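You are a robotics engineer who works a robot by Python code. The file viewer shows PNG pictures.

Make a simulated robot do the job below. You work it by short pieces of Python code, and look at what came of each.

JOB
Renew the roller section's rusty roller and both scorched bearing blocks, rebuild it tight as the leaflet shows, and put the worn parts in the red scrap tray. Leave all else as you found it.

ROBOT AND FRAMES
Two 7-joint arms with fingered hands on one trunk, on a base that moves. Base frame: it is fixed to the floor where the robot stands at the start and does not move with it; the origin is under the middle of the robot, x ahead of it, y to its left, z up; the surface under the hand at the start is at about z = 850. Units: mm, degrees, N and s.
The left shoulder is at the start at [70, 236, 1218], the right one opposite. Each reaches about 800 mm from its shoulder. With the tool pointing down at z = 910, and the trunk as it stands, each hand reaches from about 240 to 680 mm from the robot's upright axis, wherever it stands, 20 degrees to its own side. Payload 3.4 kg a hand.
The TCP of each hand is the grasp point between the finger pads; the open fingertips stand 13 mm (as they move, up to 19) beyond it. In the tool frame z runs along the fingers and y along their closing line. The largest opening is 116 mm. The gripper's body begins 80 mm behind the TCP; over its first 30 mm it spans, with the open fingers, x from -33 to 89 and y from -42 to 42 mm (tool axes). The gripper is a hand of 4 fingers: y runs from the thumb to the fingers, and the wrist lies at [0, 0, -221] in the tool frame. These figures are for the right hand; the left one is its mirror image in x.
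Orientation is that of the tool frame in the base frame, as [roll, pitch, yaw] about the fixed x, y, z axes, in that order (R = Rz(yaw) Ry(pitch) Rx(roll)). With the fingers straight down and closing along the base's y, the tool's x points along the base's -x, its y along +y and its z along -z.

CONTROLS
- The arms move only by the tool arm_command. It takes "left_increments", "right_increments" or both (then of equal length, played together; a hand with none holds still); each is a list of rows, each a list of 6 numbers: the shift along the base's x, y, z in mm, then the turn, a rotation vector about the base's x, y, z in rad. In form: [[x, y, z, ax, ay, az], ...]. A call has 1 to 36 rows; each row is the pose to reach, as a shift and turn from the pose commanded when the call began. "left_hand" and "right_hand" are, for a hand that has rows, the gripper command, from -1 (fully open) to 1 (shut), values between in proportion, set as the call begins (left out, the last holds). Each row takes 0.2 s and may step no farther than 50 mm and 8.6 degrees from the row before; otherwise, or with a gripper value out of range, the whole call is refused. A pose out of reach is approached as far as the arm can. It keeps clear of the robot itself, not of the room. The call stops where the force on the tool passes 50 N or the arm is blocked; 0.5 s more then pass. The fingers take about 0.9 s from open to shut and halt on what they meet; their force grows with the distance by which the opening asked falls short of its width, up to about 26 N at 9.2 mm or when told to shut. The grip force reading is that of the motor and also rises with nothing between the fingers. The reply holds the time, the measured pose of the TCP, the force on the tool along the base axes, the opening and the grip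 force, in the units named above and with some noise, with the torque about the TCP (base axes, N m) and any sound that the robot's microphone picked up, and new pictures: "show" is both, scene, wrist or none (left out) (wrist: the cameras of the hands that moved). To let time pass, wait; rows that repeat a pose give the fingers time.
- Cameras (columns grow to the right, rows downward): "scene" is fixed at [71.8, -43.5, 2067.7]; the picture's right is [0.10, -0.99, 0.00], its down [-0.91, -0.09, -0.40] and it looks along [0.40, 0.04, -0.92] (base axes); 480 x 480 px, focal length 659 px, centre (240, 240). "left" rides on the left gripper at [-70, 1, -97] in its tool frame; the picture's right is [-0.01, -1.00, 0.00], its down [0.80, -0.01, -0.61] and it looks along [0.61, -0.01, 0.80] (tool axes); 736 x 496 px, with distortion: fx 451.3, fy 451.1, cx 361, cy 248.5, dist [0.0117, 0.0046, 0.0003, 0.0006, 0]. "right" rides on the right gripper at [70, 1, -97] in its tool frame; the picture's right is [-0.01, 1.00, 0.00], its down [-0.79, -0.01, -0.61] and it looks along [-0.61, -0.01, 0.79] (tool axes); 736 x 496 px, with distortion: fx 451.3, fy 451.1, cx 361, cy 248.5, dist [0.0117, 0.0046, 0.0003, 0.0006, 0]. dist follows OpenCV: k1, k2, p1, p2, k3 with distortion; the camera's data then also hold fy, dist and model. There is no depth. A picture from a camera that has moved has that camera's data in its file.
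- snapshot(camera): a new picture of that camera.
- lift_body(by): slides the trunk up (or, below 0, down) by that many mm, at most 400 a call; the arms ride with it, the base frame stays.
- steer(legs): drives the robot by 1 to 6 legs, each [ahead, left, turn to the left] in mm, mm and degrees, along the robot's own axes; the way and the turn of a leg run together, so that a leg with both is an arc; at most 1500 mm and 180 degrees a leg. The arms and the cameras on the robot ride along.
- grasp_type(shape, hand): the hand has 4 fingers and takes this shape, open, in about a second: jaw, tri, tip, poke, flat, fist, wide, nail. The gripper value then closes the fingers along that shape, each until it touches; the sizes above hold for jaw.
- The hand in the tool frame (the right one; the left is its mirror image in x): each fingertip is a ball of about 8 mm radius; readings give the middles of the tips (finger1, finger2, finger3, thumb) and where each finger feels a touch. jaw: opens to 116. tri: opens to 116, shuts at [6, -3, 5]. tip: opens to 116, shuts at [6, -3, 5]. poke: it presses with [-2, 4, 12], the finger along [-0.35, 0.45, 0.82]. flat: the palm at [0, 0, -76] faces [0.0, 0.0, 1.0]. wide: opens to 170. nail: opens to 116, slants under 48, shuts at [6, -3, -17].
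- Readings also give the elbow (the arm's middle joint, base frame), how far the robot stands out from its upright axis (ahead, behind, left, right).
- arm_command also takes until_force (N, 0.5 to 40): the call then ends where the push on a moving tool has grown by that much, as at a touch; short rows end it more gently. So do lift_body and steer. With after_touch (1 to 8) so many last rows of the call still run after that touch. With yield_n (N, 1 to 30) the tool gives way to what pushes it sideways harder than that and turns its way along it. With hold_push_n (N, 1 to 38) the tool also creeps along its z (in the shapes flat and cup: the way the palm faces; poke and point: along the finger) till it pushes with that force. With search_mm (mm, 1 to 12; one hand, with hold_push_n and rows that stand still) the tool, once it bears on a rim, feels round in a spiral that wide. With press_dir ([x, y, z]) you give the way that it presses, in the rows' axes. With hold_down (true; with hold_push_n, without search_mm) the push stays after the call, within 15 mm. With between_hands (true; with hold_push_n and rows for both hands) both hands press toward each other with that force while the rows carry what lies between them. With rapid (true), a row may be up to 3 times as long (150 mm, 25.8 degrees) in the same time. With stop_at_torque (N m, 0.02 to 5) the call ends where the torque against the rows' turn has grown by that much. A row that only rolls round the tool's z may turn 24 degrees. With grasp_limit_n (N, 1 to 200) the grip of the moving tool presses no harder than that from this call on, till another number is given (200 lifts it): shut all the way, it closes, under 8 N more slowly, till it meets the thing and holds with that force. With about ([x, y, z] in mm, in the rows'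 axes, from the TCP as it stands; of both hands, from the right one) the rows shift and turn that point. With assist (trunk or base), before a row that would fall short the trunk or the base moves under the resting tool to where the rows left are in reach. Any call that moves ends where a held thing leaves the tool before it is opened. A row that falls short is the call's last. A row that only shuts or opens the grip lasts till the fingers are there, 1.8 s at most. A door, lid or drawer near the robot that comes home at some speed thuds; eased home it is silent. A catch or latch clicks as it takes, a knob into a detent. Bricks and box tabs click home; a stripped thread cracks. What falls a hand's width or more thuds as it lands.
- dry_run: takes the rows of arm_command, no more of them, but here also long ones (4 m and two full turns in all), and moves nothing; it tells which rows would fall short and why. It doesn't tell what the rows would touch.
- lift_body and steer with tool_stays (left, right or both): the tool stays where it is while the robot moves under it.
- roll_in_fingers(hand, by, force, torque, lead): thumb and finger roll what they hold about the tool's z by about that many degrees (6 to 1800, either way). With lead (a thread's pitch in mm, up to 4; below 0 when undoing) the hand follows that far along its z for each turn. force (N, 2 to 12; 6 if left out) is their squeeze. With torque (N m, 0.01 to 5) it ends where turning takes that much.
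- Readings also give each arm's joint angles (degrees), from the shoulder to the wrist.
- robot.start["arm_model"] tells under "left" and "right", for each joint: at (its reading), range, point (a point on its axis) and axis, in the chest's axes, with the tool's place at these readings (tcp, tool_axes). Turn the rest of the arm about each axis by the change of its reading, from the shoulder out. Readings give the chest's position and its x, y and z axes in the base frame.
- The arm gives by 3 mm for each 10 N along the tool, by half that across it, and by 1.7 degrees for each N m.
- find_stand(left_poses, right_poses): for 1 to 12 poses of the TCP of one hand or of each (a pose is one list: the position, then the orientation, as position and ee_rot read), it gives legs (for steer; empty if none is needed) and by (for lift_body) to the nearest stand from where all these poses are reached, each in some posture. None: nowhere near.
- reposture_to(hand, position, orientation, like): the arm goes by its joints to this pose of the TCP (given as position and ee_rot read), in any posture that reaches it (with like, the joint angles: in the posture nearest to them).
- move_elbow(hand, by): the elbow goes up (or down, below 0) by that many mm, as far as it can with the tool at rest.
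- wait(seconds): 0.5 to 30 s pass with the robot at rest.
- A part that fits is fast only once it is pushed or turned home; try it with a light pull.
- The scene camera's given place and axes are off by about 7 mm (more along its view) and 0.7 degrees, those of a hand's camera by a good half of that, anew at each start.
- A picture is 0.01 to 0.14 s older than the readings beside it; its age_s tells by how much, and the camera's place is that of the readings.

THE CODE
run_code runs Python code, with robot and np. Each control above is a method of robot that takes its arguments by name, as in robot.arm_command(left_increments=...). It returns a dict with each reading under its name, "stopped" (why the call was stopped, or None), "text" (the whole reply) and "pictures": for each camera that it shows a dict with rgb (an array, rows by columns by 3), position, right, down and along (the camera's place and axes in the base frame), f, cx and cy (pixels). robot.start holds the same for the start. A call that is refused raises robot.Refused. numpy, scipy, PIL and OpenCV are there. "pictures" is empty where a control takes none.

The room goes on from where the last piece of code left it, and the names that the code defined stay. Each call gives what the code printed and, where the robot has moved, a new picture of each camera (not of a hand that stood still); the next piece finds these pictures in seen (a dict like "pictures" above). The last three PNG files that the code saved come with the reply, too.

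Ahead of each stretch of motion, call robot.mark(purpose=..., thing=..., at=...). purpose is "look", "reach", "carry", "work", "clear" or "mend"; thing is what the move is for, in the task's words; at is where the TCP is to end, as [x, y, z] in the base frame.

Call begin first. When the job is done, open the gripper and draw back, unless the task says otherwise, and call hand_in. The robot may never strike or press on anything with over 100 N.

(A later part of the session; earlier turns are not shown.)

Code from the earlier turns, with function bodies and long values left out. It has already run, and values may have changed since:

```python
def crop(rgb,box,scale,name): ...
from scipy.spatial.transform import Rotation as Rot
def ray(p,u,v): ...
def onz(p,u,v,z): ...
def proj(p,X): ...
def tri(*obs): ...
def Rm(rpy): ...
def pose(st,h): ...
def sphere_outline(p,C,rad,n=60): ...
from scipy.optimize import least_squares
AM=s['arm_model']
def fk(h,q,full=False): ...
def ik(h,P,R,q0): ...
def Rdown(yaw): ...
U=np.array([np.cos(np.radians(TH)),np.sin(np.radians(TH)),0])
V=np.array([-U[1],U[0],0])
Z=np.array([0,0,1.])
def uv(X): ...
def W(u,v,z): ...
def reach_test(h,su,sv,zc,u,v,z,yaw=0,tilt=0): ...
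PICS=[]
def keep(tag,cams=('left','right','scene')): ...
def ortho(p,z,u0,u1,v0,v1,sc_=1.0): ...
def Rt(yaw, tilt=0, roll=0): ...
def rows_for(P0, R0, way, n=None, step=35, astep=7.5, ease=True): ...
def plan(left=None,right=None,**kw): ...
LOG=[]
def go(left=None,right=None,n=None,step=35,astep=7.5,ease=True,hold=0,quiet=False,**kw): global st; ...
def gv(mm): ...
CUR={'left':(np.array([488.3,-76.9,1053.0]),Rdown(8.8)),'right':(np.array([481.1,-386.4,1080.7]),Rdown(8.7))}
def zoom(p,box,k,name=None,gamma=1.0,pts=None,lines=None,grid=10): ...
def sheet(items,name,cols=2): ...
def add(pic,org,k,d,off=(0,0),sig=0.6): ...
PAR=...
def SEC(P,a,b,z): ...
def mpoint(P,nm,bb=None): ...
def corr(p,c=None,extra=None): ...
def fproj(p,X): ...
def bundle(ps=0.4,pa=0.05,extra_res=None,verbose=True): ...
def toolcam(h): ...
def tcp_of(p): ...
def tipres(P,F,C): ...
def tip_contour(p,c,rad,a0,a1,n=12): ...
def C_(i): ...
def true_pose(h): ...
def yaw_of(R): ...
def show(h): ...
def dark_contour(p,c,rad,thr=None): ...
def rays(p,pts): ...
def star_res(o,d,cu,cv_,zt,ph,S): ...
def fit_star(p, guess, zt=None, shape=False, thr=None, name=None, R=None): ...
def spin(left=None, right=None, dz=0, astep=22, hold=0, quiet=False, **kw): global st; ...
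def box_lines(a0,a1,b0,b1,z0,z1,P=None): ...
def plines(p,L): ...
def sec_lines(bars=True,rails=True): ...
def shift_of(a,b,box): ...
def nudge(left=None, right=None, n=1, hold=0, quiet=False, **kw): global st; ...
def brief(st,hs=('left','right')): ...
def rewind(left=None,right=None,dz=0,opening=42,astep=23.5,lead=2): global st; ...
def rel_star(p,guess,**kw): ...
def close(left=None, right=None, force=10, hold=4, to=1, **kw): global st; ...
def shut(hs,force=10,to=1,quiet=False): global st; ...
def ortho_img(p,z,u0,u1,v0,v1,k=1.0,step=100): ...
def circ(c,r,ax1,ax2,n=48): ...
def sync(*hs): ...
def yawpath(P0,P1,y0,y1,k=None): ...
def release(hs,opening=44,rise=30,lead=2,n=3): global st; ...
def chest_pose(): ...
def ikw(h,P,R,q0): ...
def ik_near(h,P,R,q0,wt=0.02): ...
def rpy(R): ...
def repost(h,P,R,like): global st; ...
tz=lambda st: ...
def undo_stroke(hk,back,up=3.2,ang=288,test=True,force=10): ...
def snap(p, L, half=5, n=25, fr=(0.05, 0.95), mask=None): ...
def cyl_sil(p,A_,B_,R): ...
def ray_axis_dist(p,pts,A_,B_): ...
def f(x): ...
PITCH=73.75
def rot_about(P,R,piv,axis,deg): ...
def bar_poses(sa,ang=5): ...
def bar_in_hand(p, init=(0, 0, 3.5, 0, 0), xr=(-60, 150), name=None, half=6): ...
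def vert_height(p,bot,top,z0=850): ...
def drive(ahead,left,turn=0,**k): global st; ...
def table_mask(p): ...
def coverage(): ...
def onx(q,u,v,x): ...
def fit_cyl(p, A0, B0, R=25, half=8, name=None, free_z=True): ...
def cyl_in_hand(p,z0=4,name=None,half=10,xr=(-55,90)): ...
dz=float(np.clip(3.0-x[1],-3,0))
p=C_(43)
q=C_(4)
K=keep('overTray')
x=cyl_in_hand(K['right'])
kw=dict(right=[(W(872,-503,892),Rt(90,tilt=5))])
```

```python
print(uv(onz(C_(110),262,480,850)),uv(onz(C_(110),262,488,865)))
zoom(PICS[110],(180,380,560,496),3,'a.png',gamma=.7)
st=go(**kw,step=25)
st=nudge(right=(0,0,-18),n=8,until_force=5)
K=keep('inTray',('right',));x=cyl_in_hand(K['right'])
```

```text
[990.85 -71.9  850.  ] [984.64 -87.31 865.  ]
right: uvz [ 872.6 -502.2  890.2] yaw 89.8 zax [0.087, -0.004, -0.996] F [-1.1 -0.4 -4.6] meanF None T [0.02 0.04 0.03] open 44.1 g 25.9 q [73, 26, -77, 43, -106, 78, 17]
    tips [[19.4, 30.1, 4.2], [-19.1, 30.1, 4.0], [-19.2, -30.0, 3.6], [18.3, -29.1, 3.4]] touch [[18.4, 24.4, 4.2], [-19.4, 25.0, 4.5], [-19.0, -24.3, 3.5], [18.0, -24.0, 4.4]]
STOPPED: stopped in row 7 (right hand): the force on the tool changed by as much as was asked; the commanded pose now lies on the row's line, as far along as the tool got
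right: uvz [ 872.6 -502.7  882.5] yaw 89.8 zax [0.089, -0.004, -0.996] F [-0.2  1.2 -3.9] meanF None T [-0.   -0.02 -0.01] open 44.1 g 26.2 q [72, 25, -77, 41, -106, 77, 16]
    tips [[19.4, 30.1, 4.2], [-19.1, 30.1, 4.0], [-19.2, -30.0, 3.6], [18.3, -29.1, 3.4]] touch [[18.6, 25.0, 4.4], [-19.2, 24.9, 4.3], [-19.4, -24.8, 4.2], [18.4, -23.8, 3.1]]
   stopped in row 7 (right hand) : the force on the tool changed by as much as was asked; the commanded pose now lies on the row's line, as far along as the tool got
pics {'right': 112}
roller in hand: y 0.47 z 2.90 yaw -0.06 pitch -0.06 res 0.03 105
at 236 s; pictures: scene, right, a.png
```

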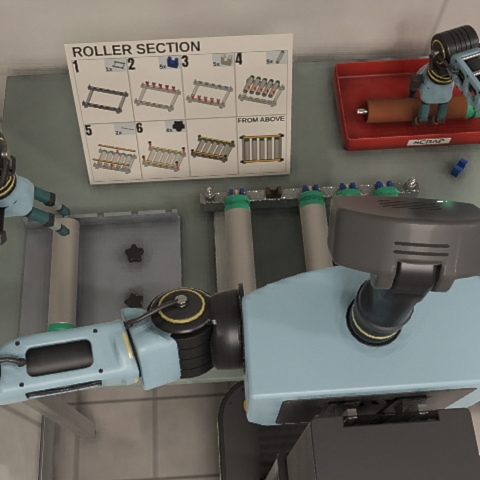

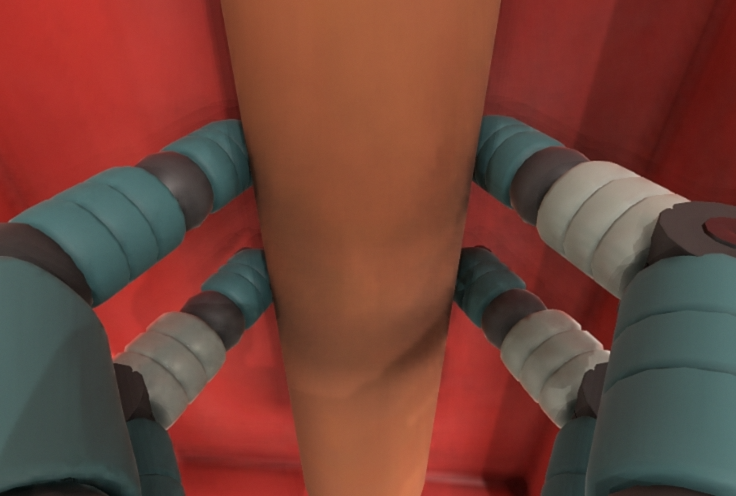

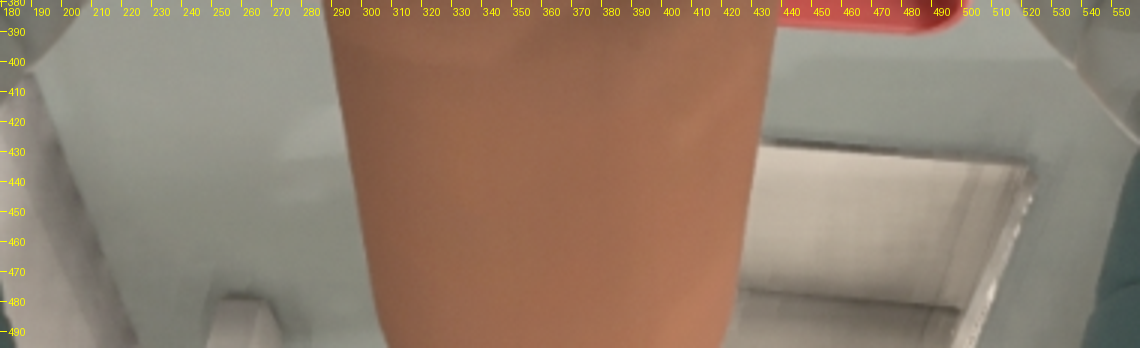

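```python
robot.mark(purpose='clear',thing='rusty roller',at=list(W(860,-400,1030)))
st=nudge(right=(0,0,-0.8),quiet=True,grasp_limit_n=4,right_hand=1)
st=release(('right',),opening=62,rise=50,n=3)
sync('right')
kw=dict(right=[(W(865,-470,985),Rt(88,tilt=5,roll=6)),(W(858,-370,1020),Rt(80,tilt=10,roll=20))])
print(robot.dry_run(**plan(**kw))['text'][:200])
```

```text
right: uvz [ 872.3 -504.4  931.1] yaw 89.8 zax [0.089, -0.004, -0.996] F [-1.1  0.8 -0.2] meanF None T [-0.05  0.01 -0.03] open 62.1 g 0.0 q [76, 28, -76, 47, -106, 82, 18]
    tips [[18.3, 39.5, 4.2], [-18.9, 39.7, 4.5], [-19.2, -39.9, 4.8], [17.9, -39.0, 4.9]] touch None
every row is in reach
right fingertips at the last pose, as now bent (base frame): [[865.0, -255.0, 1004.0], [864.0, -220.0, 1018.0], [941.0, -220.0, 1026.0], [943.0, -255.0, 1013.0]]
at 240 s; pictures: scene, right
```

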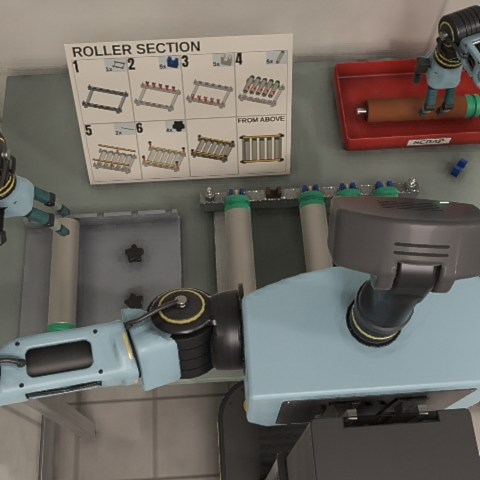

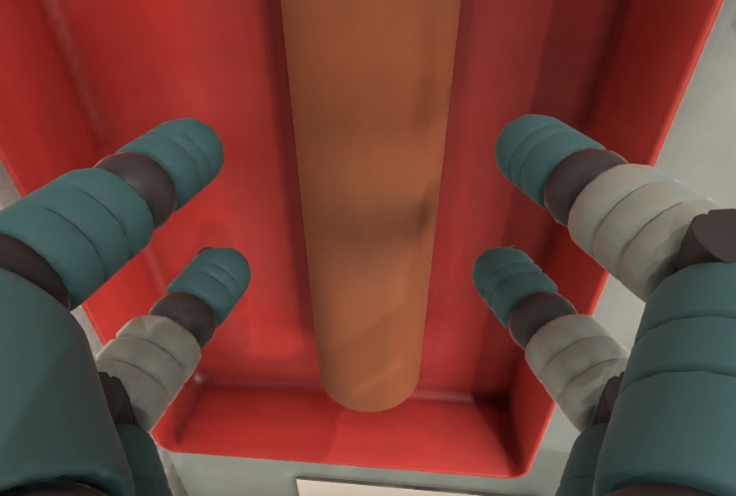

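```python
robot.mark(purpose='look',thing='pale spare bearing block behind the leaflet',at=list(W(858,-370,1020)))
st=go(**kw)
K=keep('lookW',('right','scene'))
p=corr(K['right']);c=fproj(p,W(991,-60,865))[0];print(c)
zoom(p,(int(c[0])-50,int(c[1])-45,int(c[0])+50,int(c[1])+45),10,'a.png',gamma=.8)
```

```text
right: uvz [ 855.9 -369.3 1020.8] yaw 80.7 zax [0.159, 0.339, -0.927] F [-0.1  0.1 -0.3] meanF None T [ 0.01 -0.05  0.  ] open 62.1 g 0.1 q [77, 30, -66, 66, -96, 82, 41]
    tips [[18.3, 39.5, 4.2], [-18.9, 39.7, 4.5], [-19.2, -39.9, 4.8], [17.9, -39.0, 4.9]] touch None
pics {'right': 113, 'scene': 114}
[299.36 271.  ]
at 242 s; pictures: scene, right, a.png
```

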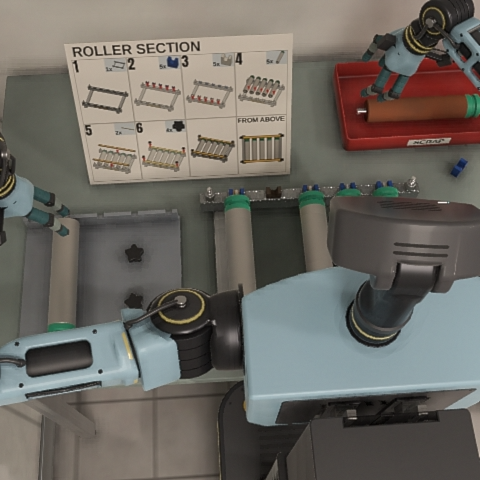

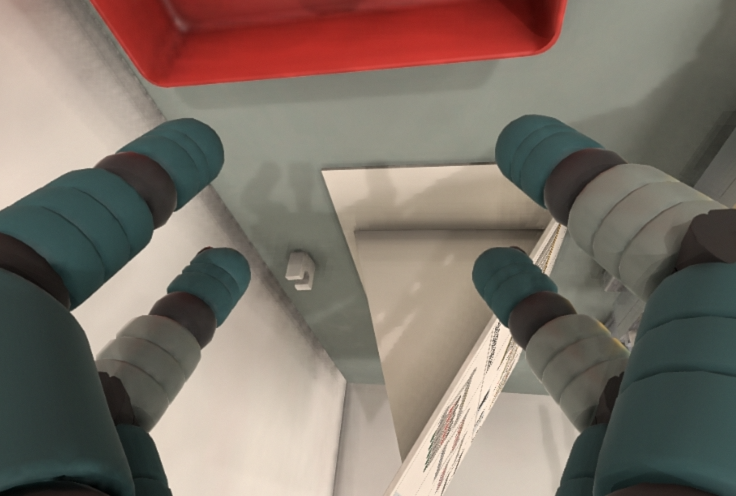

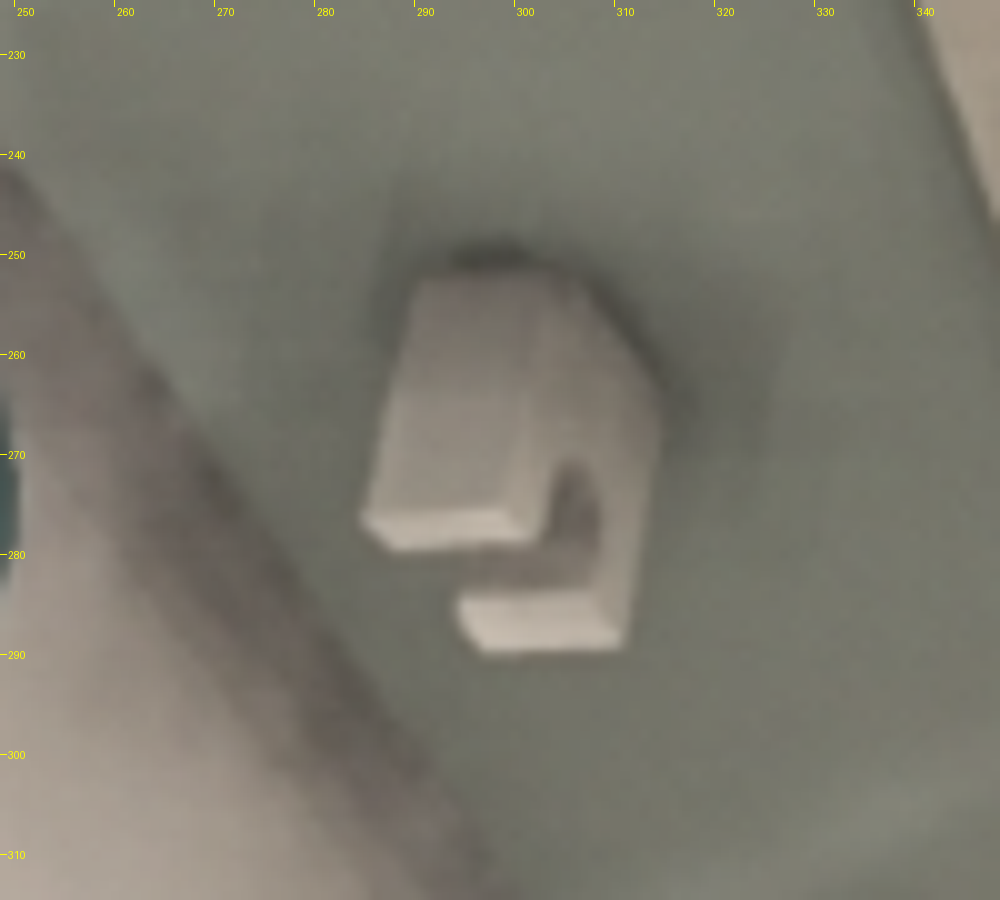

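```python
p=C_(113)
def onv(p,u,v,vv):
    o,d=ray(p,u,v);return o+d*(vv-o@V)/(d@V)
def onu(p,u,v,uu):
    o,d=ray(p,u,v);return o+d*(uu-o@U)/(d@U)
print('base corner',uv(onz(p,323,170,853)),'gusset foot',uv(onz(p,355,231,853)),uv(onz(p,540,231,853)))
vg=uv(onz(p,355,231,853))[1]
print('gusset top',uv(onv(p,403,460,vg)),uv(onv(p,368,300,vg)))
print('card edge',[uv(onv(p,u,v,-194)).round() for u,v in ((552,222),(497,318),(403,460),(380,494))])
print('table back edge',uv(onz(p,210,180,850)),uv(onz(p,300,320,850)),uv(onz(p,346,382,850)))
print('room corner',tri((p,346,382),(C_(109),492,340)),)
zoom(p,(130,60,600,496),2,'a.png',grid=20)
zoom(PICS[109],(400,280,600,496),4,'b.png',grid=20)
zoom(PICS[43],(340,215,410,290),12,'c.png',gamma=.7)
```

```text
base corner [ 931.86 -202.61  853.  ] gusset foot [ 921.83 -116.97  853.  ] [ 758.23 -114.59  853.  ]
gusset top [ 866.56 -116.97 1044.22] [ 902.69 -116.97  923.57]
card edge [array([ 767., -194.,  899.]), array([ 806., -194.,  970.]), array([ 859., -194., 1053.]), array([ 870., -194., 1070.])]
table back edge [1034.48 -191.74  850.  ] [1043.1   111.21  850.  ] [1038.71  423.69  850.  ]
room corner (array([932.99, 613.81, 793.21]), [57.2, 57.2])
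at 242 s; pictures: a.png, b.png, c.png
```

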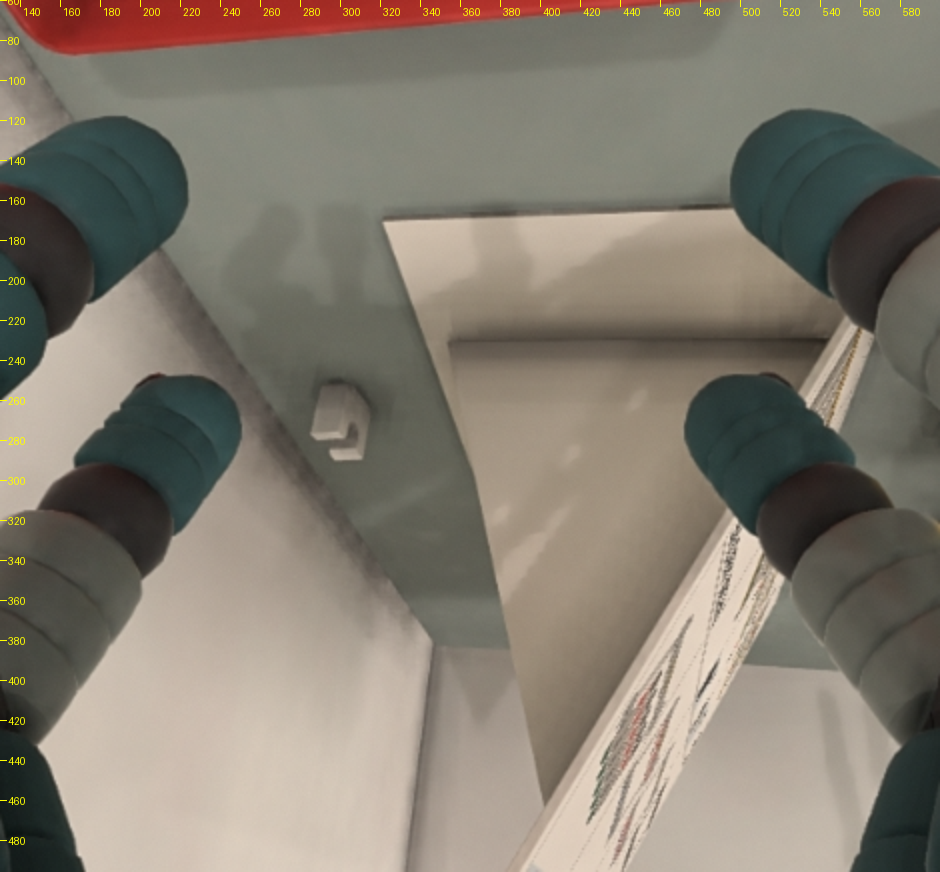

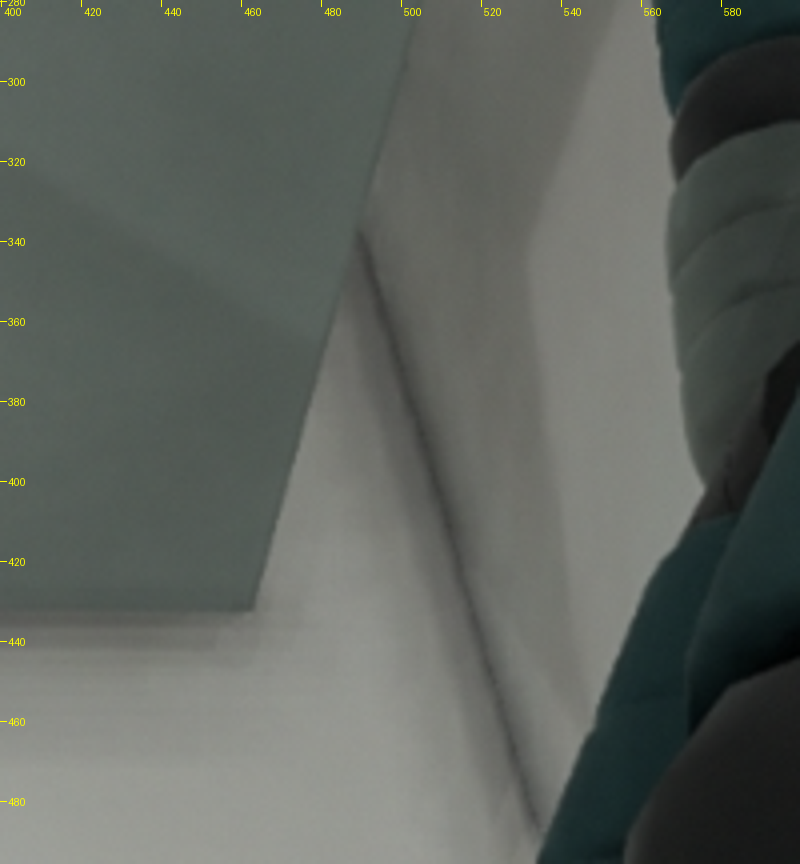

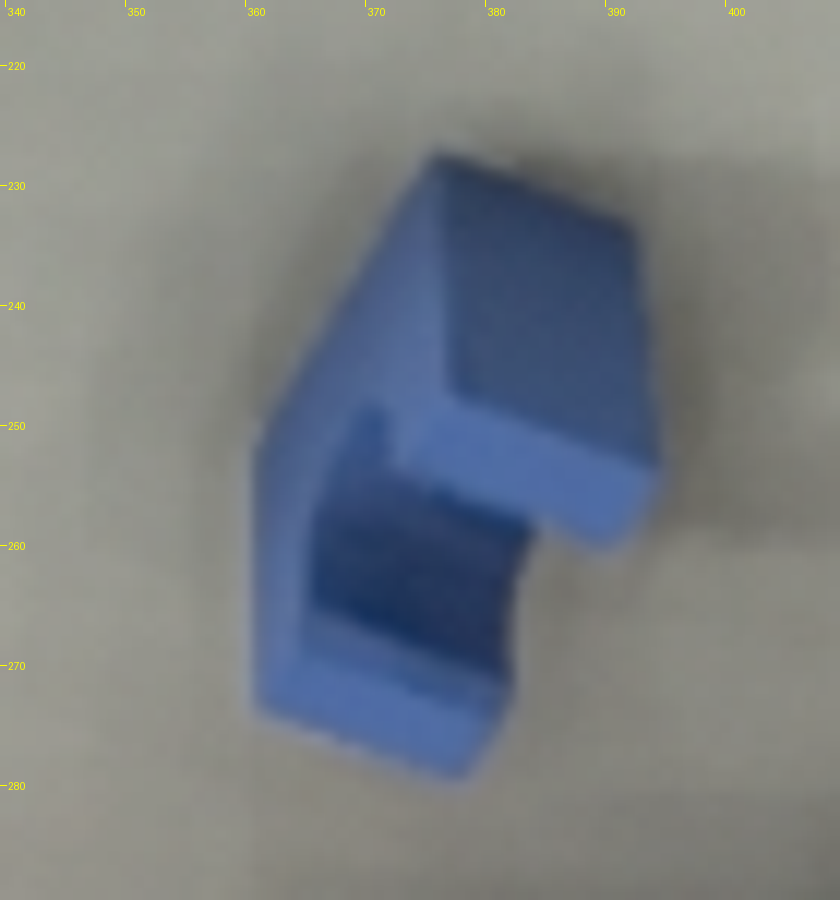

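```python
def px(org,k,xy): return (org[0]+(xy[0]+.5)/k-.5,org[1]+(xy[1]+.5)/k-.5)
def blk_pt(x,sl,st_,top,D):
    # x: u,v,z0,azimuth of the long axis; sl: along the long axis, st_: across (left of it)
    a=np.radians(x[3]);e=np.array([np.cos(a),np.sin(a)]);n=np.array([-e[1],e[0]])
    c=x[:2]+e*sl*D[0]/2+n*st_*D[1]/2;return W(c[0],c[1],x[2]+top*D[2])
names={'B1':(-1,-1,0),'B2':(-1,1,0),'B3':(1,-1,0),'T1':(-1,-1,1),'T2':(-1,1,1),'T3':(1,-1,1),'T4':(1,1,1)}
ob=[(43,(340,215),12,dict(B1=(435,150),B2=(632,228),B3=(255,450),T1=(455,398),T2=(665,470),T3=(256,708),T4=(465,783))),
    (4,(230,300),5,dict(B1=(174,189),B2=(235,222),B3=(96,257),T1=(157,301),T2=(215,328),T3=(66,364),T4=(132,397))),
    (7,(190,370),5,dict(B1=(206,181),B2=(275,213),B3=(125,240),T1=(171,317),T2=(246,352),T3=(85,383),T4=(160,418)))]
def f(x):
    out=[]
    for j,(i,org,k,d) in enumerate(ob):
        for nm,xy in d.items(): out+=list(fproj(C_(i),blk_pt(x[:4],*names[nm],x[4:7])+x[7+3*j:10+3*j])[0]-px(org,k,xy))
    return np.r_[out,x[7:]*0.5,(x[2]-850.5)*1]
o=least_squares(f,np.r_[730,-555,850,-35,30,15,30,np.zeros(9)]);print(o.x[:7],np.abs(o.fun).max());BLUE=o.x[:4].copy();D=o.x[4:7].copy()
wd={(-1,-1,1):(360,515),(-1,1,1):(505,508),(1,-1,1):(480,652),(1,1,1):(625,648),(-1,-1,0):(420,275),(1,1,0):(665,395)}
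def f(x): return np.r_[np.concatenate([fproj(C_(113),blk_pt(x,*k,D))[0]-px((249,226),10,xy) for k,xy in wd.items()]),(x[2]-850.5)*3]
o=least_squares(f,[991,-55,850.5,90]);print(o.x,o.fun.round(1));WHITE=o.x.copy()
def vplane(p,a,b):
    o,d1=ray(p,*a);_,d2=ray(p,*b);d=(d1[:2]/np.linalg.norm(d1[:2])+d2[:2]/np.linalg.norm(d2[:2]));return o[:2],d/np.linalg.norm(d)
(o1,d1),(o2,d2)=vplane(C_(109),(490,338),(534,487)),vplane(C_(113),(346,384),(333.5,495))
t=np.linalg.solve(np.stack([d1,-d2],1),o2-o1);print('room corner',uv(np.r_[o1+d1*t[0],0]))
p=C_(114);print('card top right',uv(onv(p,293,34,-202)),uv(onv(p,290,174,-202)),uv(onz(p,290,174,852)))
```

```text
[ 733.04 -559.83  850.54  -43.56   29.31   15.74   28.57] 0.9241256092639105
[990.21 -58.76 850.53  98.41] [ 0.6  0.2 -0.   0.   0.6 -0.7 -0.5 -1.  -0.3  0.3 -0.3  0.9  0.1]
room corner [1053.82  493.76    0.  ]
card top right [ 870.65 -202.   1139.47] [ 730.96 -202.    875.88] [ 744.3 -204.9  852. ]
at 242 s; pictures: none, as the robot has not moved
```

```python
def d_box(X,lo,hi):
    d=np.maximum(np.array(lo)-X,X-np.array(hi));return np.linalg.norm(np.maximum(d,0),axis=1)+np.minimum(d.max(1),0)
def d_seg2(Q,a,b):
    a=np.array(a,float);b=np.array(b,float);t=np.clip((Q-a)@(b-a)/((b-a)@(b-a)),0,1);return np.linalg.norm(Q-a-t[:,None]*(b-a),axis=1)
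def d_prism(X,poly,v0,v1):
    Q=X[:,[0,2]];d=np.min([d_seg2(Q,poly[i],poly[(i+1)%len(poly)]) for i in range(len(poly))],0)
    if len(poly)>2:
        ins=np.all([(poly[(i+1)%3][0]-poly[i][0])*(Q[:,1]-poly[i][1])-(poly[(i+1)%3][1]-poly[i][1])*(Q[:,0]-poly[i][0])>0 for i in range(3)],0);d=np.where(ins,0,d)
    return np.hypot(d,np.maximum(np.maximum(v0-X[:,1],X[:,1]-v1),0))
def obstacles(X):
    return dict(card=d_prism(X,[(746,852),(899,1114)],-205,218)-2,gusset=d_prism(X,[(750,853),(924,853),(864,1055)],-119,135),wall=1052-X[:,0],
        tray=d_box(X,(795,-690,800),(1003,-320,905)),section=d_box(X,(385,-455,800),(685,-12,948)),table=X[:,2]-850)
def hand_spheres(h,op=30):
    sg=1 if h=='right' else -1;y0=op/2+8;S_=[]
    for x in (19,-19):
        for sy in (1,-1):
            S_+=[(x,sy*y0,5,7.7),(x,sy*(y0+8),-11,9),(x,sy*(y0*0.6+27),-28,10),(x,sy*(y0*.5+35),-38,12),(x,sy*40,-65,12)]
    S_+=[(0,sy*12,z,34) for sy in (1,-1) for z in (-100,-125)]+[(0,0,-165,42),(sg*72,0,-100,22),(sg*45,0,-115,14)]
    return np.array(S_,float)
def arm_spheres(h,q,Pc,Rc,op=30):
    P,R,pts=fk(h,q,True);hs=hand_spheres(h,op)
    X=[P+hs[:,:3]@R.T];rr=[hs[:,3]]
    X.append([pts[5]]);rr.append([52])
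    t=np.linspace(0,1,7)[:,None];X.append(pts[4]+(pts[5]-pts[4])*t);rr.append([42]*7)
    X.append([pts[3]]);rr.append([62]);X.append(pts[2]+(pts[3]-pts[2])*t);rr.append([55]*7)
    X=np.vstack(X)@Rc.T+Pc
    return X,np.concatenate(rr)
def clear(h,q,Pc,Rc,op=30):
    X,rr=arm_spheres(h,q,Pc,Rc,op);o=obstacles(X)
    out={k:(v-rr) for k,v in o.items()};out['table'][[0,5,10,15]]+=50;out['table'][[1,6,11,16]]+=10
    return out
# work in table coordinates for this search
def Rdir(az,tilt,cam_up=True):
    a,t=np.radians(az),np.radians(tilt);z=np.array([np.sin(t)*np.cos(a),np.sin(t)*np.sin(a),-np.cos(t)])
    x=np.array([np.cos(t)*np.cos(a),np.cos(t)*np.sin(a),np.sin(t)])*(1 if cam_up else -1);return np.stack([x,np.cross(z,x),z],1)
PIN=np.array([990.2,-58.8,861.])
def grasp_pose(az,tilt):
    R=Rdir(az,tilt);return PIN-R@np.array([-19,0,4.5]),R
def evalc(su,sv,zc,hd,az,tilt,q0=(70,30,-75,50,-100,60,-110)):
    Rc=Rot.from_euler('z',hd,degrees=True).as_matrix();Pc=np.array([su,sv,zc]);P,R=grasp_pose(az,tilt)
    lo,hi=np.array(AM['right']['range']).T;q0=np.array(q0,float)
    def f(q):
        p,r=fk('right',q);return np.r_[p-Rc.T@(P-Pc),Rot.from_matrix(r@(Rc.T@R).T).as_rotvec()*200,(q[[0,2]]-q0[[0,2]])*0.02]
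    o=least_squares(f,q0,bounds=(lo,hi),max_nfev=40);c=clear('right',o.x,Pc,Rc)
    return o.x,np.linalg.norm(o.fun[:6]),{k:round(float(v.min())) for k,v in c.items()}
for su,sv in ((330,-130),(350,-130),(350,-200)):
    for az,tilt in ((60,55),(70,50),(70,60),(80,55),(80,65)):
        q,e,c=evalc(su,sv,1218,0,az,tilt);print(su,sv,az,tilt,q.round(),round(e),c)
```

```text
330 -130 60 55 [  63.    1.  -77.   32.  -67.   31. -150.] 0 {'card': -8, 'gusset': 5, 'wall': 16, 'tray': 98, 'section': 83, 'table': 20}
330 -130 70 50 [  67.  -10.  -67.   11.  -70.   46. -165.] 11 {'card': -15, 'gusset': 1, 'wall': 18, 'tray': 109, 'section': 103, 'table': 24}
330 -130 70 60 [  58.   -7.  -38.   20.  -89.   47. -172.] 10 {'card': 6, 'gusset': 0, 'wall': 20, 'tray': 75, 'section': 66, 'table': 21}
330 -130 80 55 [  62.   -7.  -44.   18.  -90.   53. -172.] 28 {'card': 2, 'gusset': -7, 'wall': 28, 'tray': 94, 'section': 85, 'table': 27}
330 -130 80 65 [  55.   -4.  -37.   28.  -90.   52. -172.] 36 {'card': 18, 'gusset': -11, 'wall': 33, 'tray': 69, 'section': 56, 'table': 29}
350 -130 60 55 [  61.    8.  -79.   47.  -78.   28. -137.] 0 {'card': -3, 'gusset': 5, 'wall': 16, 'tray': 93, 'section': 82, 'table': 20}
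350 -130 70 50 [  66.   -3.  -76.   25.  -66.   44. -158.] 0 {'card': -3, 'gusset': 9, 'wall': 9, 'tray': 108, 'section': 104, 'table': 22}
350 -130 70 60 [  61.    1.  -73.   29.  -54.   41. -172.] 0 {'card': 20, 'gusset': 6, 'wall': 12, 'tray': 69, 'section': 82, 'table': 17}
350 -130 80 55 [  61.   -7.  -44.   20.  -89.   55. -172.] 15 {'card': 9, 'gusset': 1, 'wall': 18, 'tray': 90, 'section': 88, 'table': 24}
350 -130 80 65 [  53.   -2.  -37.   32.  -90.   54. -172.] 25 {'card': 25, 'gusset': -4, 'wall': 24, 'tray': 63, 'section': 55, 'table': 25}
350 -200 60 55 [  63.  -11.  -77.   24.  -73.   28. -146.] 0 {'card': -6, 'gusset': 5, 'wall': 16, 'tray': 98, 'section': 89, 'table': 20}
350 -200 70 50 [  66.  -17.  -68.   11.  -75.   40. -159.] 15 {'card': -6, 'gusset': -1, 'wall': 21, 'tray': 108, 'section': 104, 'table': 24}
350 -200 70 60 [  60.  -16.  -42.   14.  -86.   40. -172.] 11 {'card': 14, 'gusset': -1, 'wall': 21, 'tray': 72, 'section': 77, 'table': 20}
350 -200 80 55 [  63.  -16.  -47.   12.  -87.   47. -172.] 29 {'card': 13, 'gusset': -9, 'wall': 30, 'tray': 88, 'section': 93, 'table': 26}
350 -200 80 65 [  56.  -11.  -40.   24.  -90.   47. -172.] 34 {'card': 29, 'gusset': -10, 'wall': 32, 'tray': 64, 'section': 63, 'table': 27}
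at 242 s; pictures: none, as the robot has not moved
```

```python
from scipy.optimize import minimize
lo7,hi7=np.array(AM['right']['range']).T
def base_margin(su,sv,hd,zc):
    Rc=Rot.from_euler('z',hd,degrees=True).as_matrix()
    col=np.array([[-78,y,0] for y in (-110,110)])@Rc.T+[su,sv,0]
    pts=np.array([[x,y,924+0.476*x+zc-1218] for x in (-70,-30,0,30,60,90,125) for y in (-175,-90,0,90,175)])@Rc.T+[su,sv,0]
    return 321-col[:,0].max(),d_box(pts,(385,-455,800),(685,-12,948)).min()
def cost(x,hd,ret=False):
    su,sv,zc=x[:3];q=x[3:]
    Rc=Rot.from_euler('z',hd,degrees=True).as_matrix();Pc=np.array([su,sv,zc]);P,R=fk('right',q);P=Pc+Rc@P;R=Rc@R
    pin=P+R@np.array([-19,0,4.5]);c=clear('right',q,Pc,Rc,op=28)
    az=np.degrees(np.arctan2(R[1,2],R[0,2]));tilt=np.degrees(np.arccos(-R[2,2]));cm,bm=base_margin(su,sv,hd,zc)
    allc=np.concatenate([c['card']-12,c['gusset'],c['wall'],c['tray']-12,c['section']-12,c['table']])
    soft=-3*np.log(np.exp(-np.clip(allc,-60,200)/3).sum())
    if ret: return dict(base=x[:3].round(),q=q.round(),az=round(az),tilt=round(tilt),yz=round(R[2,1],2),err=np.linalg.norm(pin-PIN).round(1),c={k:round(float(v.min())) for k,v in c.items()},col=round(cm),chest=round(bm))
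    pen=np.maximum(lo7+10-q,0).sum()+np.maximum(q-hi7+10,0).sum()+max(28-q[3],0)+max(35-cm,0)+max(3-bm,0)+max(68-az,0)*0.5
    return -soft+0.5*np.sum((pin-PIN)**2)+400*R[2,1]**2*10+pen**2*0.5
for hd in (0,15,30,45):
    x0=np.r_[340-hd,-130-3*hd,1220,62,5,-75,35,-70,40,-150]
    o=minimize(cost,x0,args=(hd,),method='BFGS',options=dict(maxiter=250));print(hd,round(o.fun,1),cost(o.x,hd,True))
```

```text
0 -2.7 {'base': array([ 352., -123., 1216.]), 'q': array([  57.,    5.,  -63.,   37.,  -71.,   40., -162.]), 'az': 68, 'tilt': 59, 'yz': np.float64(-0.0), 'err': np.float64(0.5), 'c': {'card': 19, 'gusset': 7, 'wall': 13, 'tray': 74, 'section': 68, 'table': 18}, 'col': 47, 'chest': 3}
15 -5.9 {'base': array([ 333., -177., 1231.]), 'q': array([  62.,   19.,  -80.,   43.,  -53.,   35., -162.]), 'az': 74, 'tilt': 55, 'yz': np.float64(0.0), 'err': np.float64(0.2), 'c': {'card': 30, 'gusset': 9, 'wall': 9, 'tray': 85, 'section': 103, 'table': 20}, 'col': 35, 'chest': 3}
30 -6.0 {'base': array([ 295., -232., 1231.]), 'q': array([  60.,   33.,  -76.,   48.,  -55.,   31., -156.]), 'az': 74, 'tilt': 54, 'yz': np.float64(0.0), 'err': np.float64(0.2), 'c': {'card': 32, 'gusset': 9, 'wall': 9, 'tray': 88, 'section': 108, 'table': 20}, 'col': 39, 'chest': 3}
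45 -6.0 {'base': array([ 263., -284., 1245.]), 'q': array([  55.,   46.,  -74.,   47.,  -45.,   28., -161.]), 'az': 74, 'tilt': 54, 'yz': np.float64(0.0), 'err': np.float64(0.2), 'c': {'card': 32, 'gusset': 9, 'wall': 9, 'tray': 88, 'section': 127, 'table': 20}, 'col': 35, 'chest': 3}
at 242 s; pictures: none, as the robot has not moved
```

```python
sync('right')
FB=SEC(PAR,135,PITCH,927.5);NB=SEC(PAR,-135,PITCH,927.5)
robot.mark(purpose='reach',thing='far scorched bearing block',at=list(FB+U*19))
kw=dict(right=[(W(760,-330,1020),Rt(115,tilt=4,roll=8)),(W(690,-200,1000),Rt(165)),(FB+U*19+Z*42,Rt(180))])
print(robot.dry_run(**plan(**kw))['text'][:200])
st=go(**kw,right_hand=gv(42))
K=keep('hoverFB',('right','scene'))
def blk_lines(c,az,D=(30,16,28.5),R=None):
    # c: middle of the top face
    a=np.radians(az);e=W(np.cos(a),np.sin(a),0);n=np.cross(Z,e);up=Z
    if R is not None: e,n,up=R
    f=lambda i,j,k:c+e*i*D[0]/2+n*j*D[1]/2-up*k*D[2];L=[]
    for i in (-1,1):
        for j in (-1,1): L.append((f(i,j,0),f(i,j,1)))
        for k in (0,1): L+= [(f(i,-1,k),f(i,1,k)),(f(-1,i,k),f(1,i,k))]
    return L
p=corr(K['right']);zoom(p,(250,90,480,290),5,'a.png',gamma=.55,lines=plines(p,blk_lines(FB,90,(30,16,18.6))+sec_lines(bars=False)))
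```

```text
every row is in reach
right fingertips at the last pose, as now bent (base frame): [[731.0, -93.0, 963.0], [693.0, -98.0, 963.0], [682.0, -21.0, 962.0], [718.0, -16.0, 962.0]]
right: uvz [ 689.6 -160.7  965.7] yaw 180.0 zax [-0.007, 0.002, -1.0] F [ 1.  -0.5 -0.2] meanF None T [-0.01 -0.05  0.01] open 41.5 g 0.0 q [80, 2, -84, 75, -101, 92, -17]
    tips [[19.0, 28.6, 5.8], [-18.5, 29.3, 5.1], [-19.3, -28.8, 5.8], [17.6, -28.6, 4.8]] touch None
pics {'right': 115, 'scene': 116}
at 246 s; pictures: scene, right, a.png
```

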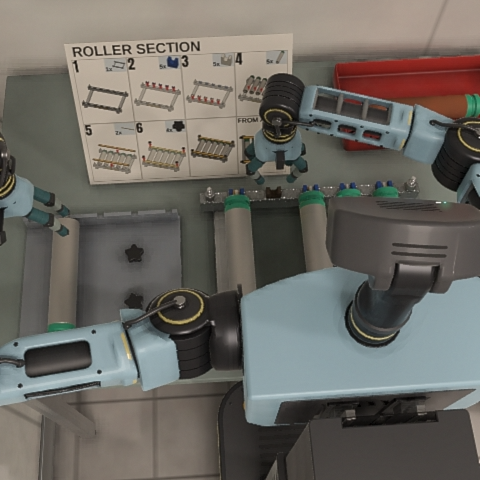

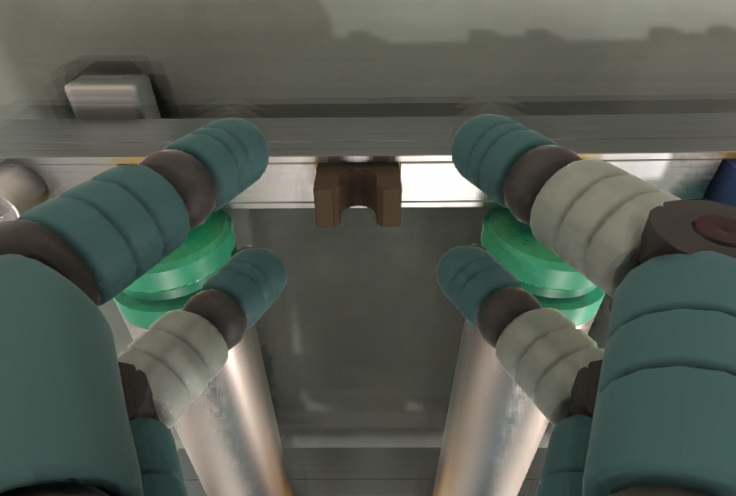

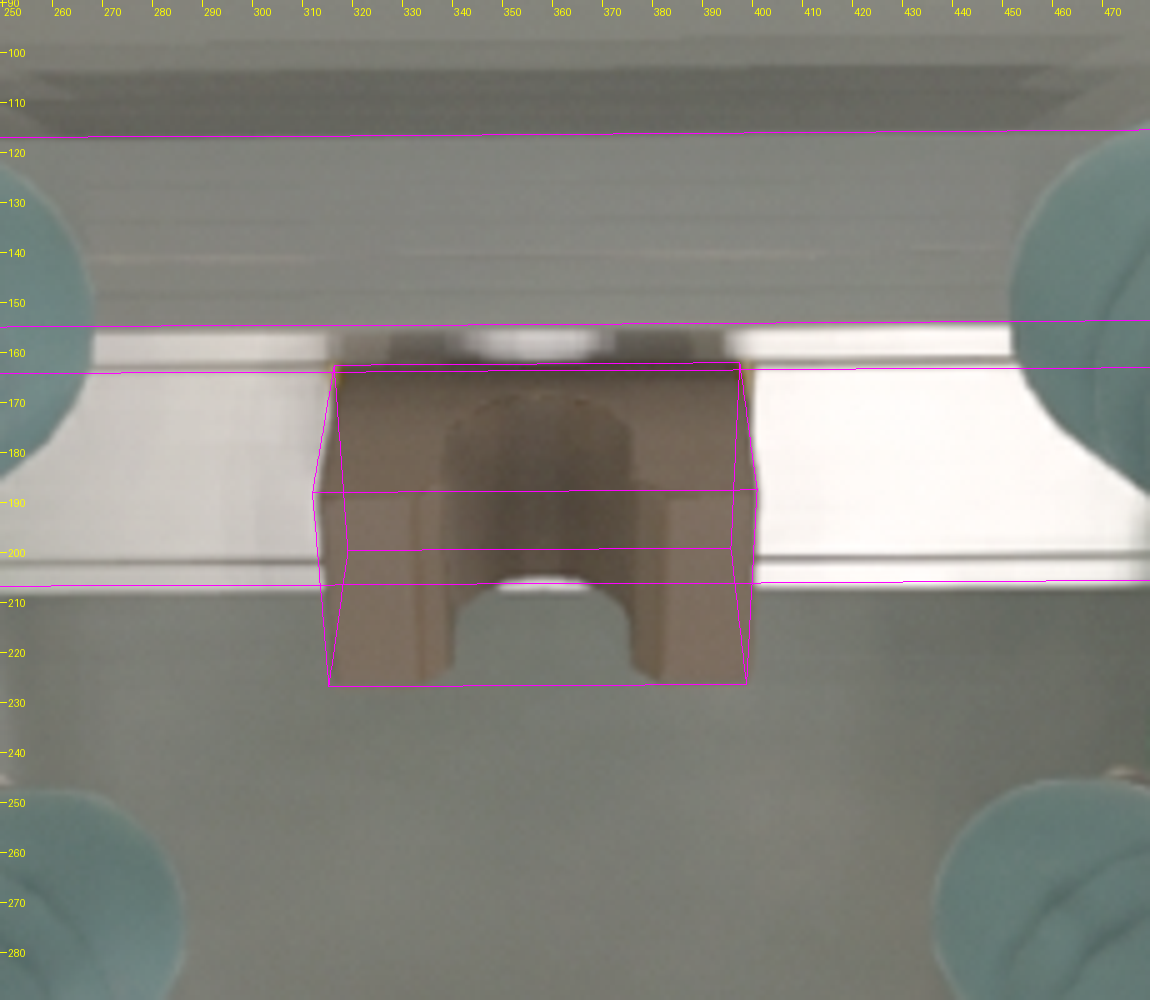

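```python
CUR['right']=tcp_of(K['right'])
st=go(right=[(FB+U*19-Z*1.5,Rt(180))],n=5,until_force=8)
st=shut(('right',),force=15)
K=keep('gripFB',('right',))
robot.mark(purpose='carry',thing='far scorched bearing block',at=list(W(945,-420,885)))
st=nudge(right=(0,0,24),n=5,until_force=20)
K=keep('upFB',('right','scene'))
p=corr(K['right']);zoom(p,(250,130,480,330),5,'a.png',gamma=.55)
```

```text
right: uvz [ 688.  -159.2  923.2] yaw -180.0 zax [0.003, 0.003, -1.0] F [-0.4  0.1  0.4] meanF None T [ 0.    0.   -0.03] open 41.5 g 0.0 q [76, 1, -88, 74, -104, 88, -17]
    tips [[19.0, 28.6, 5.8], [-18.5, 29.3, 5.1], [-19.3, -28.8, 5.8], [17.6, -28.6, 4.8]] touch None
right: uvz [ 688.  -159.4  923.2] yaw 179.9 zax [0.003, 0.003, -1.0] F [ 0.1 -0.6 -0.1] meanF [ 0.1 -0.2 -0.1] T [0.01 0.01 0.01] open 9.2 g 14.8 q [76, 1, -88, 74, -104, 88, -17]
    tips [[19.3, 6.6, 3.4], [-19.6, 20.7, 3.9], [-18.6, -19.3, 3.9], [18.3, -5.0, 2.7]] touch [None, [-18.5, 15.3, 3.4], [-19.4, -13.9, 4.5], None]
pics {'right': 117}
right: uvz [ 687.5 -160.1  947. ] yaw 179.9 zax [0.003, 0.003, -1.0] F [-0.3  1.4 -0.1] meanF None T [0.01 0.02 0.01] open 9.2 g 14.9 q [78, 1, -86, 75, -102, 90, -16]
    tips [[19.3, 6.6, 3.4], [-19.6, 20.7, 3.9], [-18.6, -19.3, 3.9], [18.3, -5.0, 2.7]] touch [None, [-19.7, 16.4, 4.5], [-18.5, -13.9, 4.1], None]
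pics {'right': 118, 'scene': 119}
at 256 s; pictures: scene, right, a.png
```

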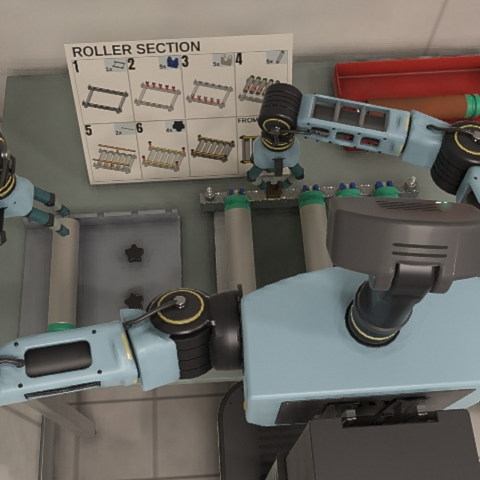

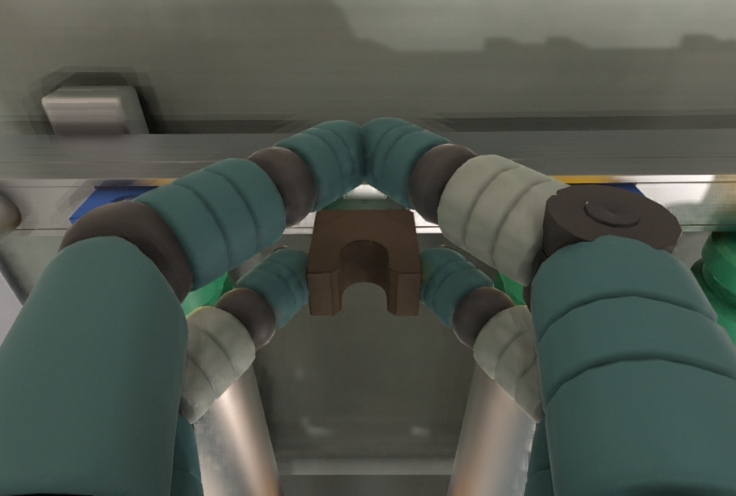

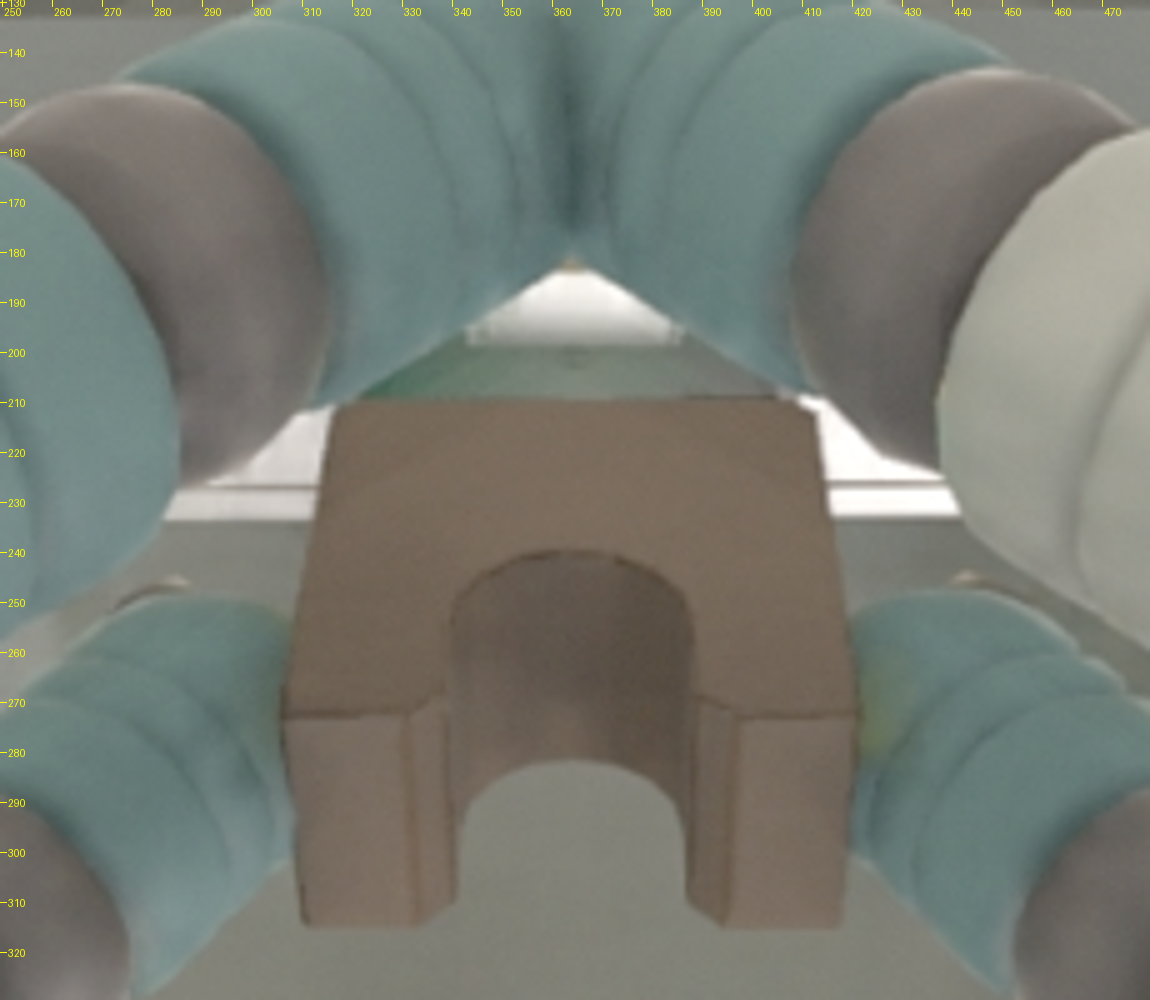

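```python
sync('right')
kw=dict(right=[(W(690,-170,995),Rt(180)),(W(740,-350,1000),Rt(180,tilt=8)),(W(915,-425,965),Rt(180,tilt=26)),(W(940,-430,898),Rt(180,tilt=28))])
print(robot.dry_run(**plan(**kw))['text'][:200])
st=go(**kw)
st=nudge(right=(0,0,-14),n=6,until_force=1.5)
K=keep('dropFB',('right',))
robot.mark(purpose='clear',thing='far scorched bearing block',at=list(W(900,-430,960)))
st=shut(('right',),force=2,quiet=True)
P,R=CUR['right']
st=robot.arm_command(right_increments=[[0.]*6]*2+[[float(a) for a in np.r_[W(-22,0,60)*f_,0,0,0]] for f_ in (.2,.55,1)],right_hand=gv(44));LOG.append(st);brief(st,['right'])
K=keep('relFB',('right','scene'))
```

```text
every row is in reach
right fingertips at the last pose, as now bent (base frame): [[1013.0, -289.0, 905.0], [982.0, -309.0, 886.0], [976.0, -269.0, 886.0], [1010.0, -278.0, 904.0]]
right: uvz [ 941.  -430.8  898.8] yaw -179.6 zax [0.466, 0.001, -0.885] F [ 0.1 -0.3 -0.3] meanF None T [-0.04  0.01  0.02] open 9.2 g 14.8 q [74, 22, -84, 49, -116, 55, -57]
    tips [[19.3, 6.6, 3.4], [-19.6, 20.7, 3.9], [-18.6, -19.3, 3.9], [18.3, -5.0, 2.7]] touch [None, [-18.9, 15.8, 3.5], [-18.9, -14.8, 4.9], None]
STOPPED: stopped in row 6 (right hand): the force on the tool changed by as much as was asked; the commanded pose now lies on the row's line, as far along as the tool got
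right: uvz [ 940.3 -429.9  890.8] yaw -179.8 zax [0.465, -0.001, -0.885] F [ 0.7 -0.   0.1] meanF None T [ 0.    0.03 -0.01] open 9.3 g 14.8 q [73, 21, -85, 48, -116, 54, -57]
    tips [[19.3, 6.6, 3.4], [-19.6, 20.7, 3.9], [-18.6, -19.3, 3.9], [18.3, -5.0, 2.7]] touch [None, [-19.6, 15.9, 3.5], [-19.2, -13.9, 4.1], None]
   stopped in row 6 (right hand) : the force on the tool changed by as much as was asked; the commanded pose now lies on the row's line, as far along as the tool got
pics {'right': 120}
right: uvz [ 917.2 -430.8  950.3] yaw -179.8 zax [0.468, -0.001, -0.884] F [0. 0. 0.] meanF None T [ 0.01 -0.03  0.  ] open 44.3 g 0.0 q [78, 31, -84, 66, -117, 63, -50]
    tips [[19.4, 29.7, 4.2], [-18.6, 29.3, 5.2], [-19.2, -29.1, 3.9], [18.2, -30.2, 3.8]] touch None
pics {'right': 121, 'scene': 122}
at 269 s; pictures: scene, right
```

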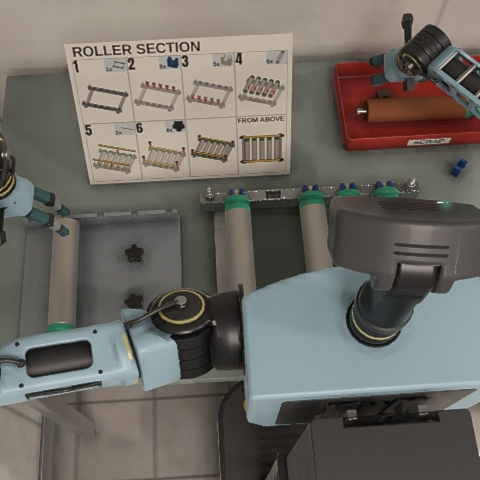

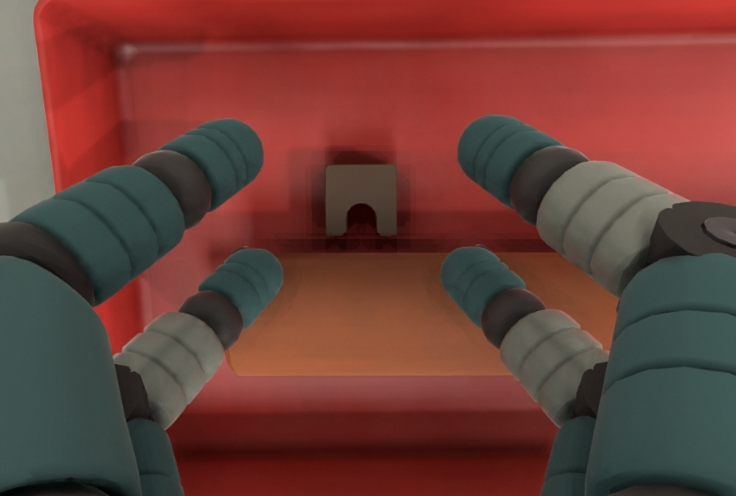

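```python
sync('right')
yb=BLUE[3]-90+360
Rb=Rt(yb);topB=W(BLUE[0],BLUE[1],879.5)
tgt=topB-Rb@np.array([19,0,1.5]);print(yb,uv(tgt))
robot.mark(purpose='reach',thing='new blue bearing block',at=list(tgt))
kw=dict(right=[(W(830,-490,985),Rt(195,tilt=14)),(tgt+Z*75+U*10,Rt(yb-5)),(tgt+Z*40,Rb)])
print(robot.dry_run(**plan(**kw))['text'][:200])
st=go(**kw,right_hand=gv(42))
K=keep('hoverBlue',('right','scene'))
p=corr(K['right']);zoom(p,(270,60,450,230),6,'a.png',gamma=.6,lines=plines(p,blk_lines(topB,BLUE[3],(30,16,29))))
```

```text
226.43837337155878 [ 719.95 -573.6   881.  ]
every row is in reach
right fingertips at the last pose, as now bent (base frame): [[833.0, -461.0, 916.0], [811.0, -492.0, 915.0], [762.0, -457.0, 916.0], [784.0, -427.0, 916.0]]
right: uvz [ 720.5 -570.8  919.4] yaw -133.7 zax [-0.0, 0.002, -1.0] F [-0.2 -0.5  0.6] meanF None T [-0.03 -0.01  0.01] open 42.6 g 0.1 q [75, 64, -85, 94, -97, 81, -105]
    tips [[19.2, 28.7, 3.9], [-19.1, 29.1, 4.6], [-18.7, -29.0, 4.5], [18.0, -29.1, 3.6]] touch None
pics {'right': 123, 'scene': 124}
at 272 s; pictures: scene, right, a.png
```

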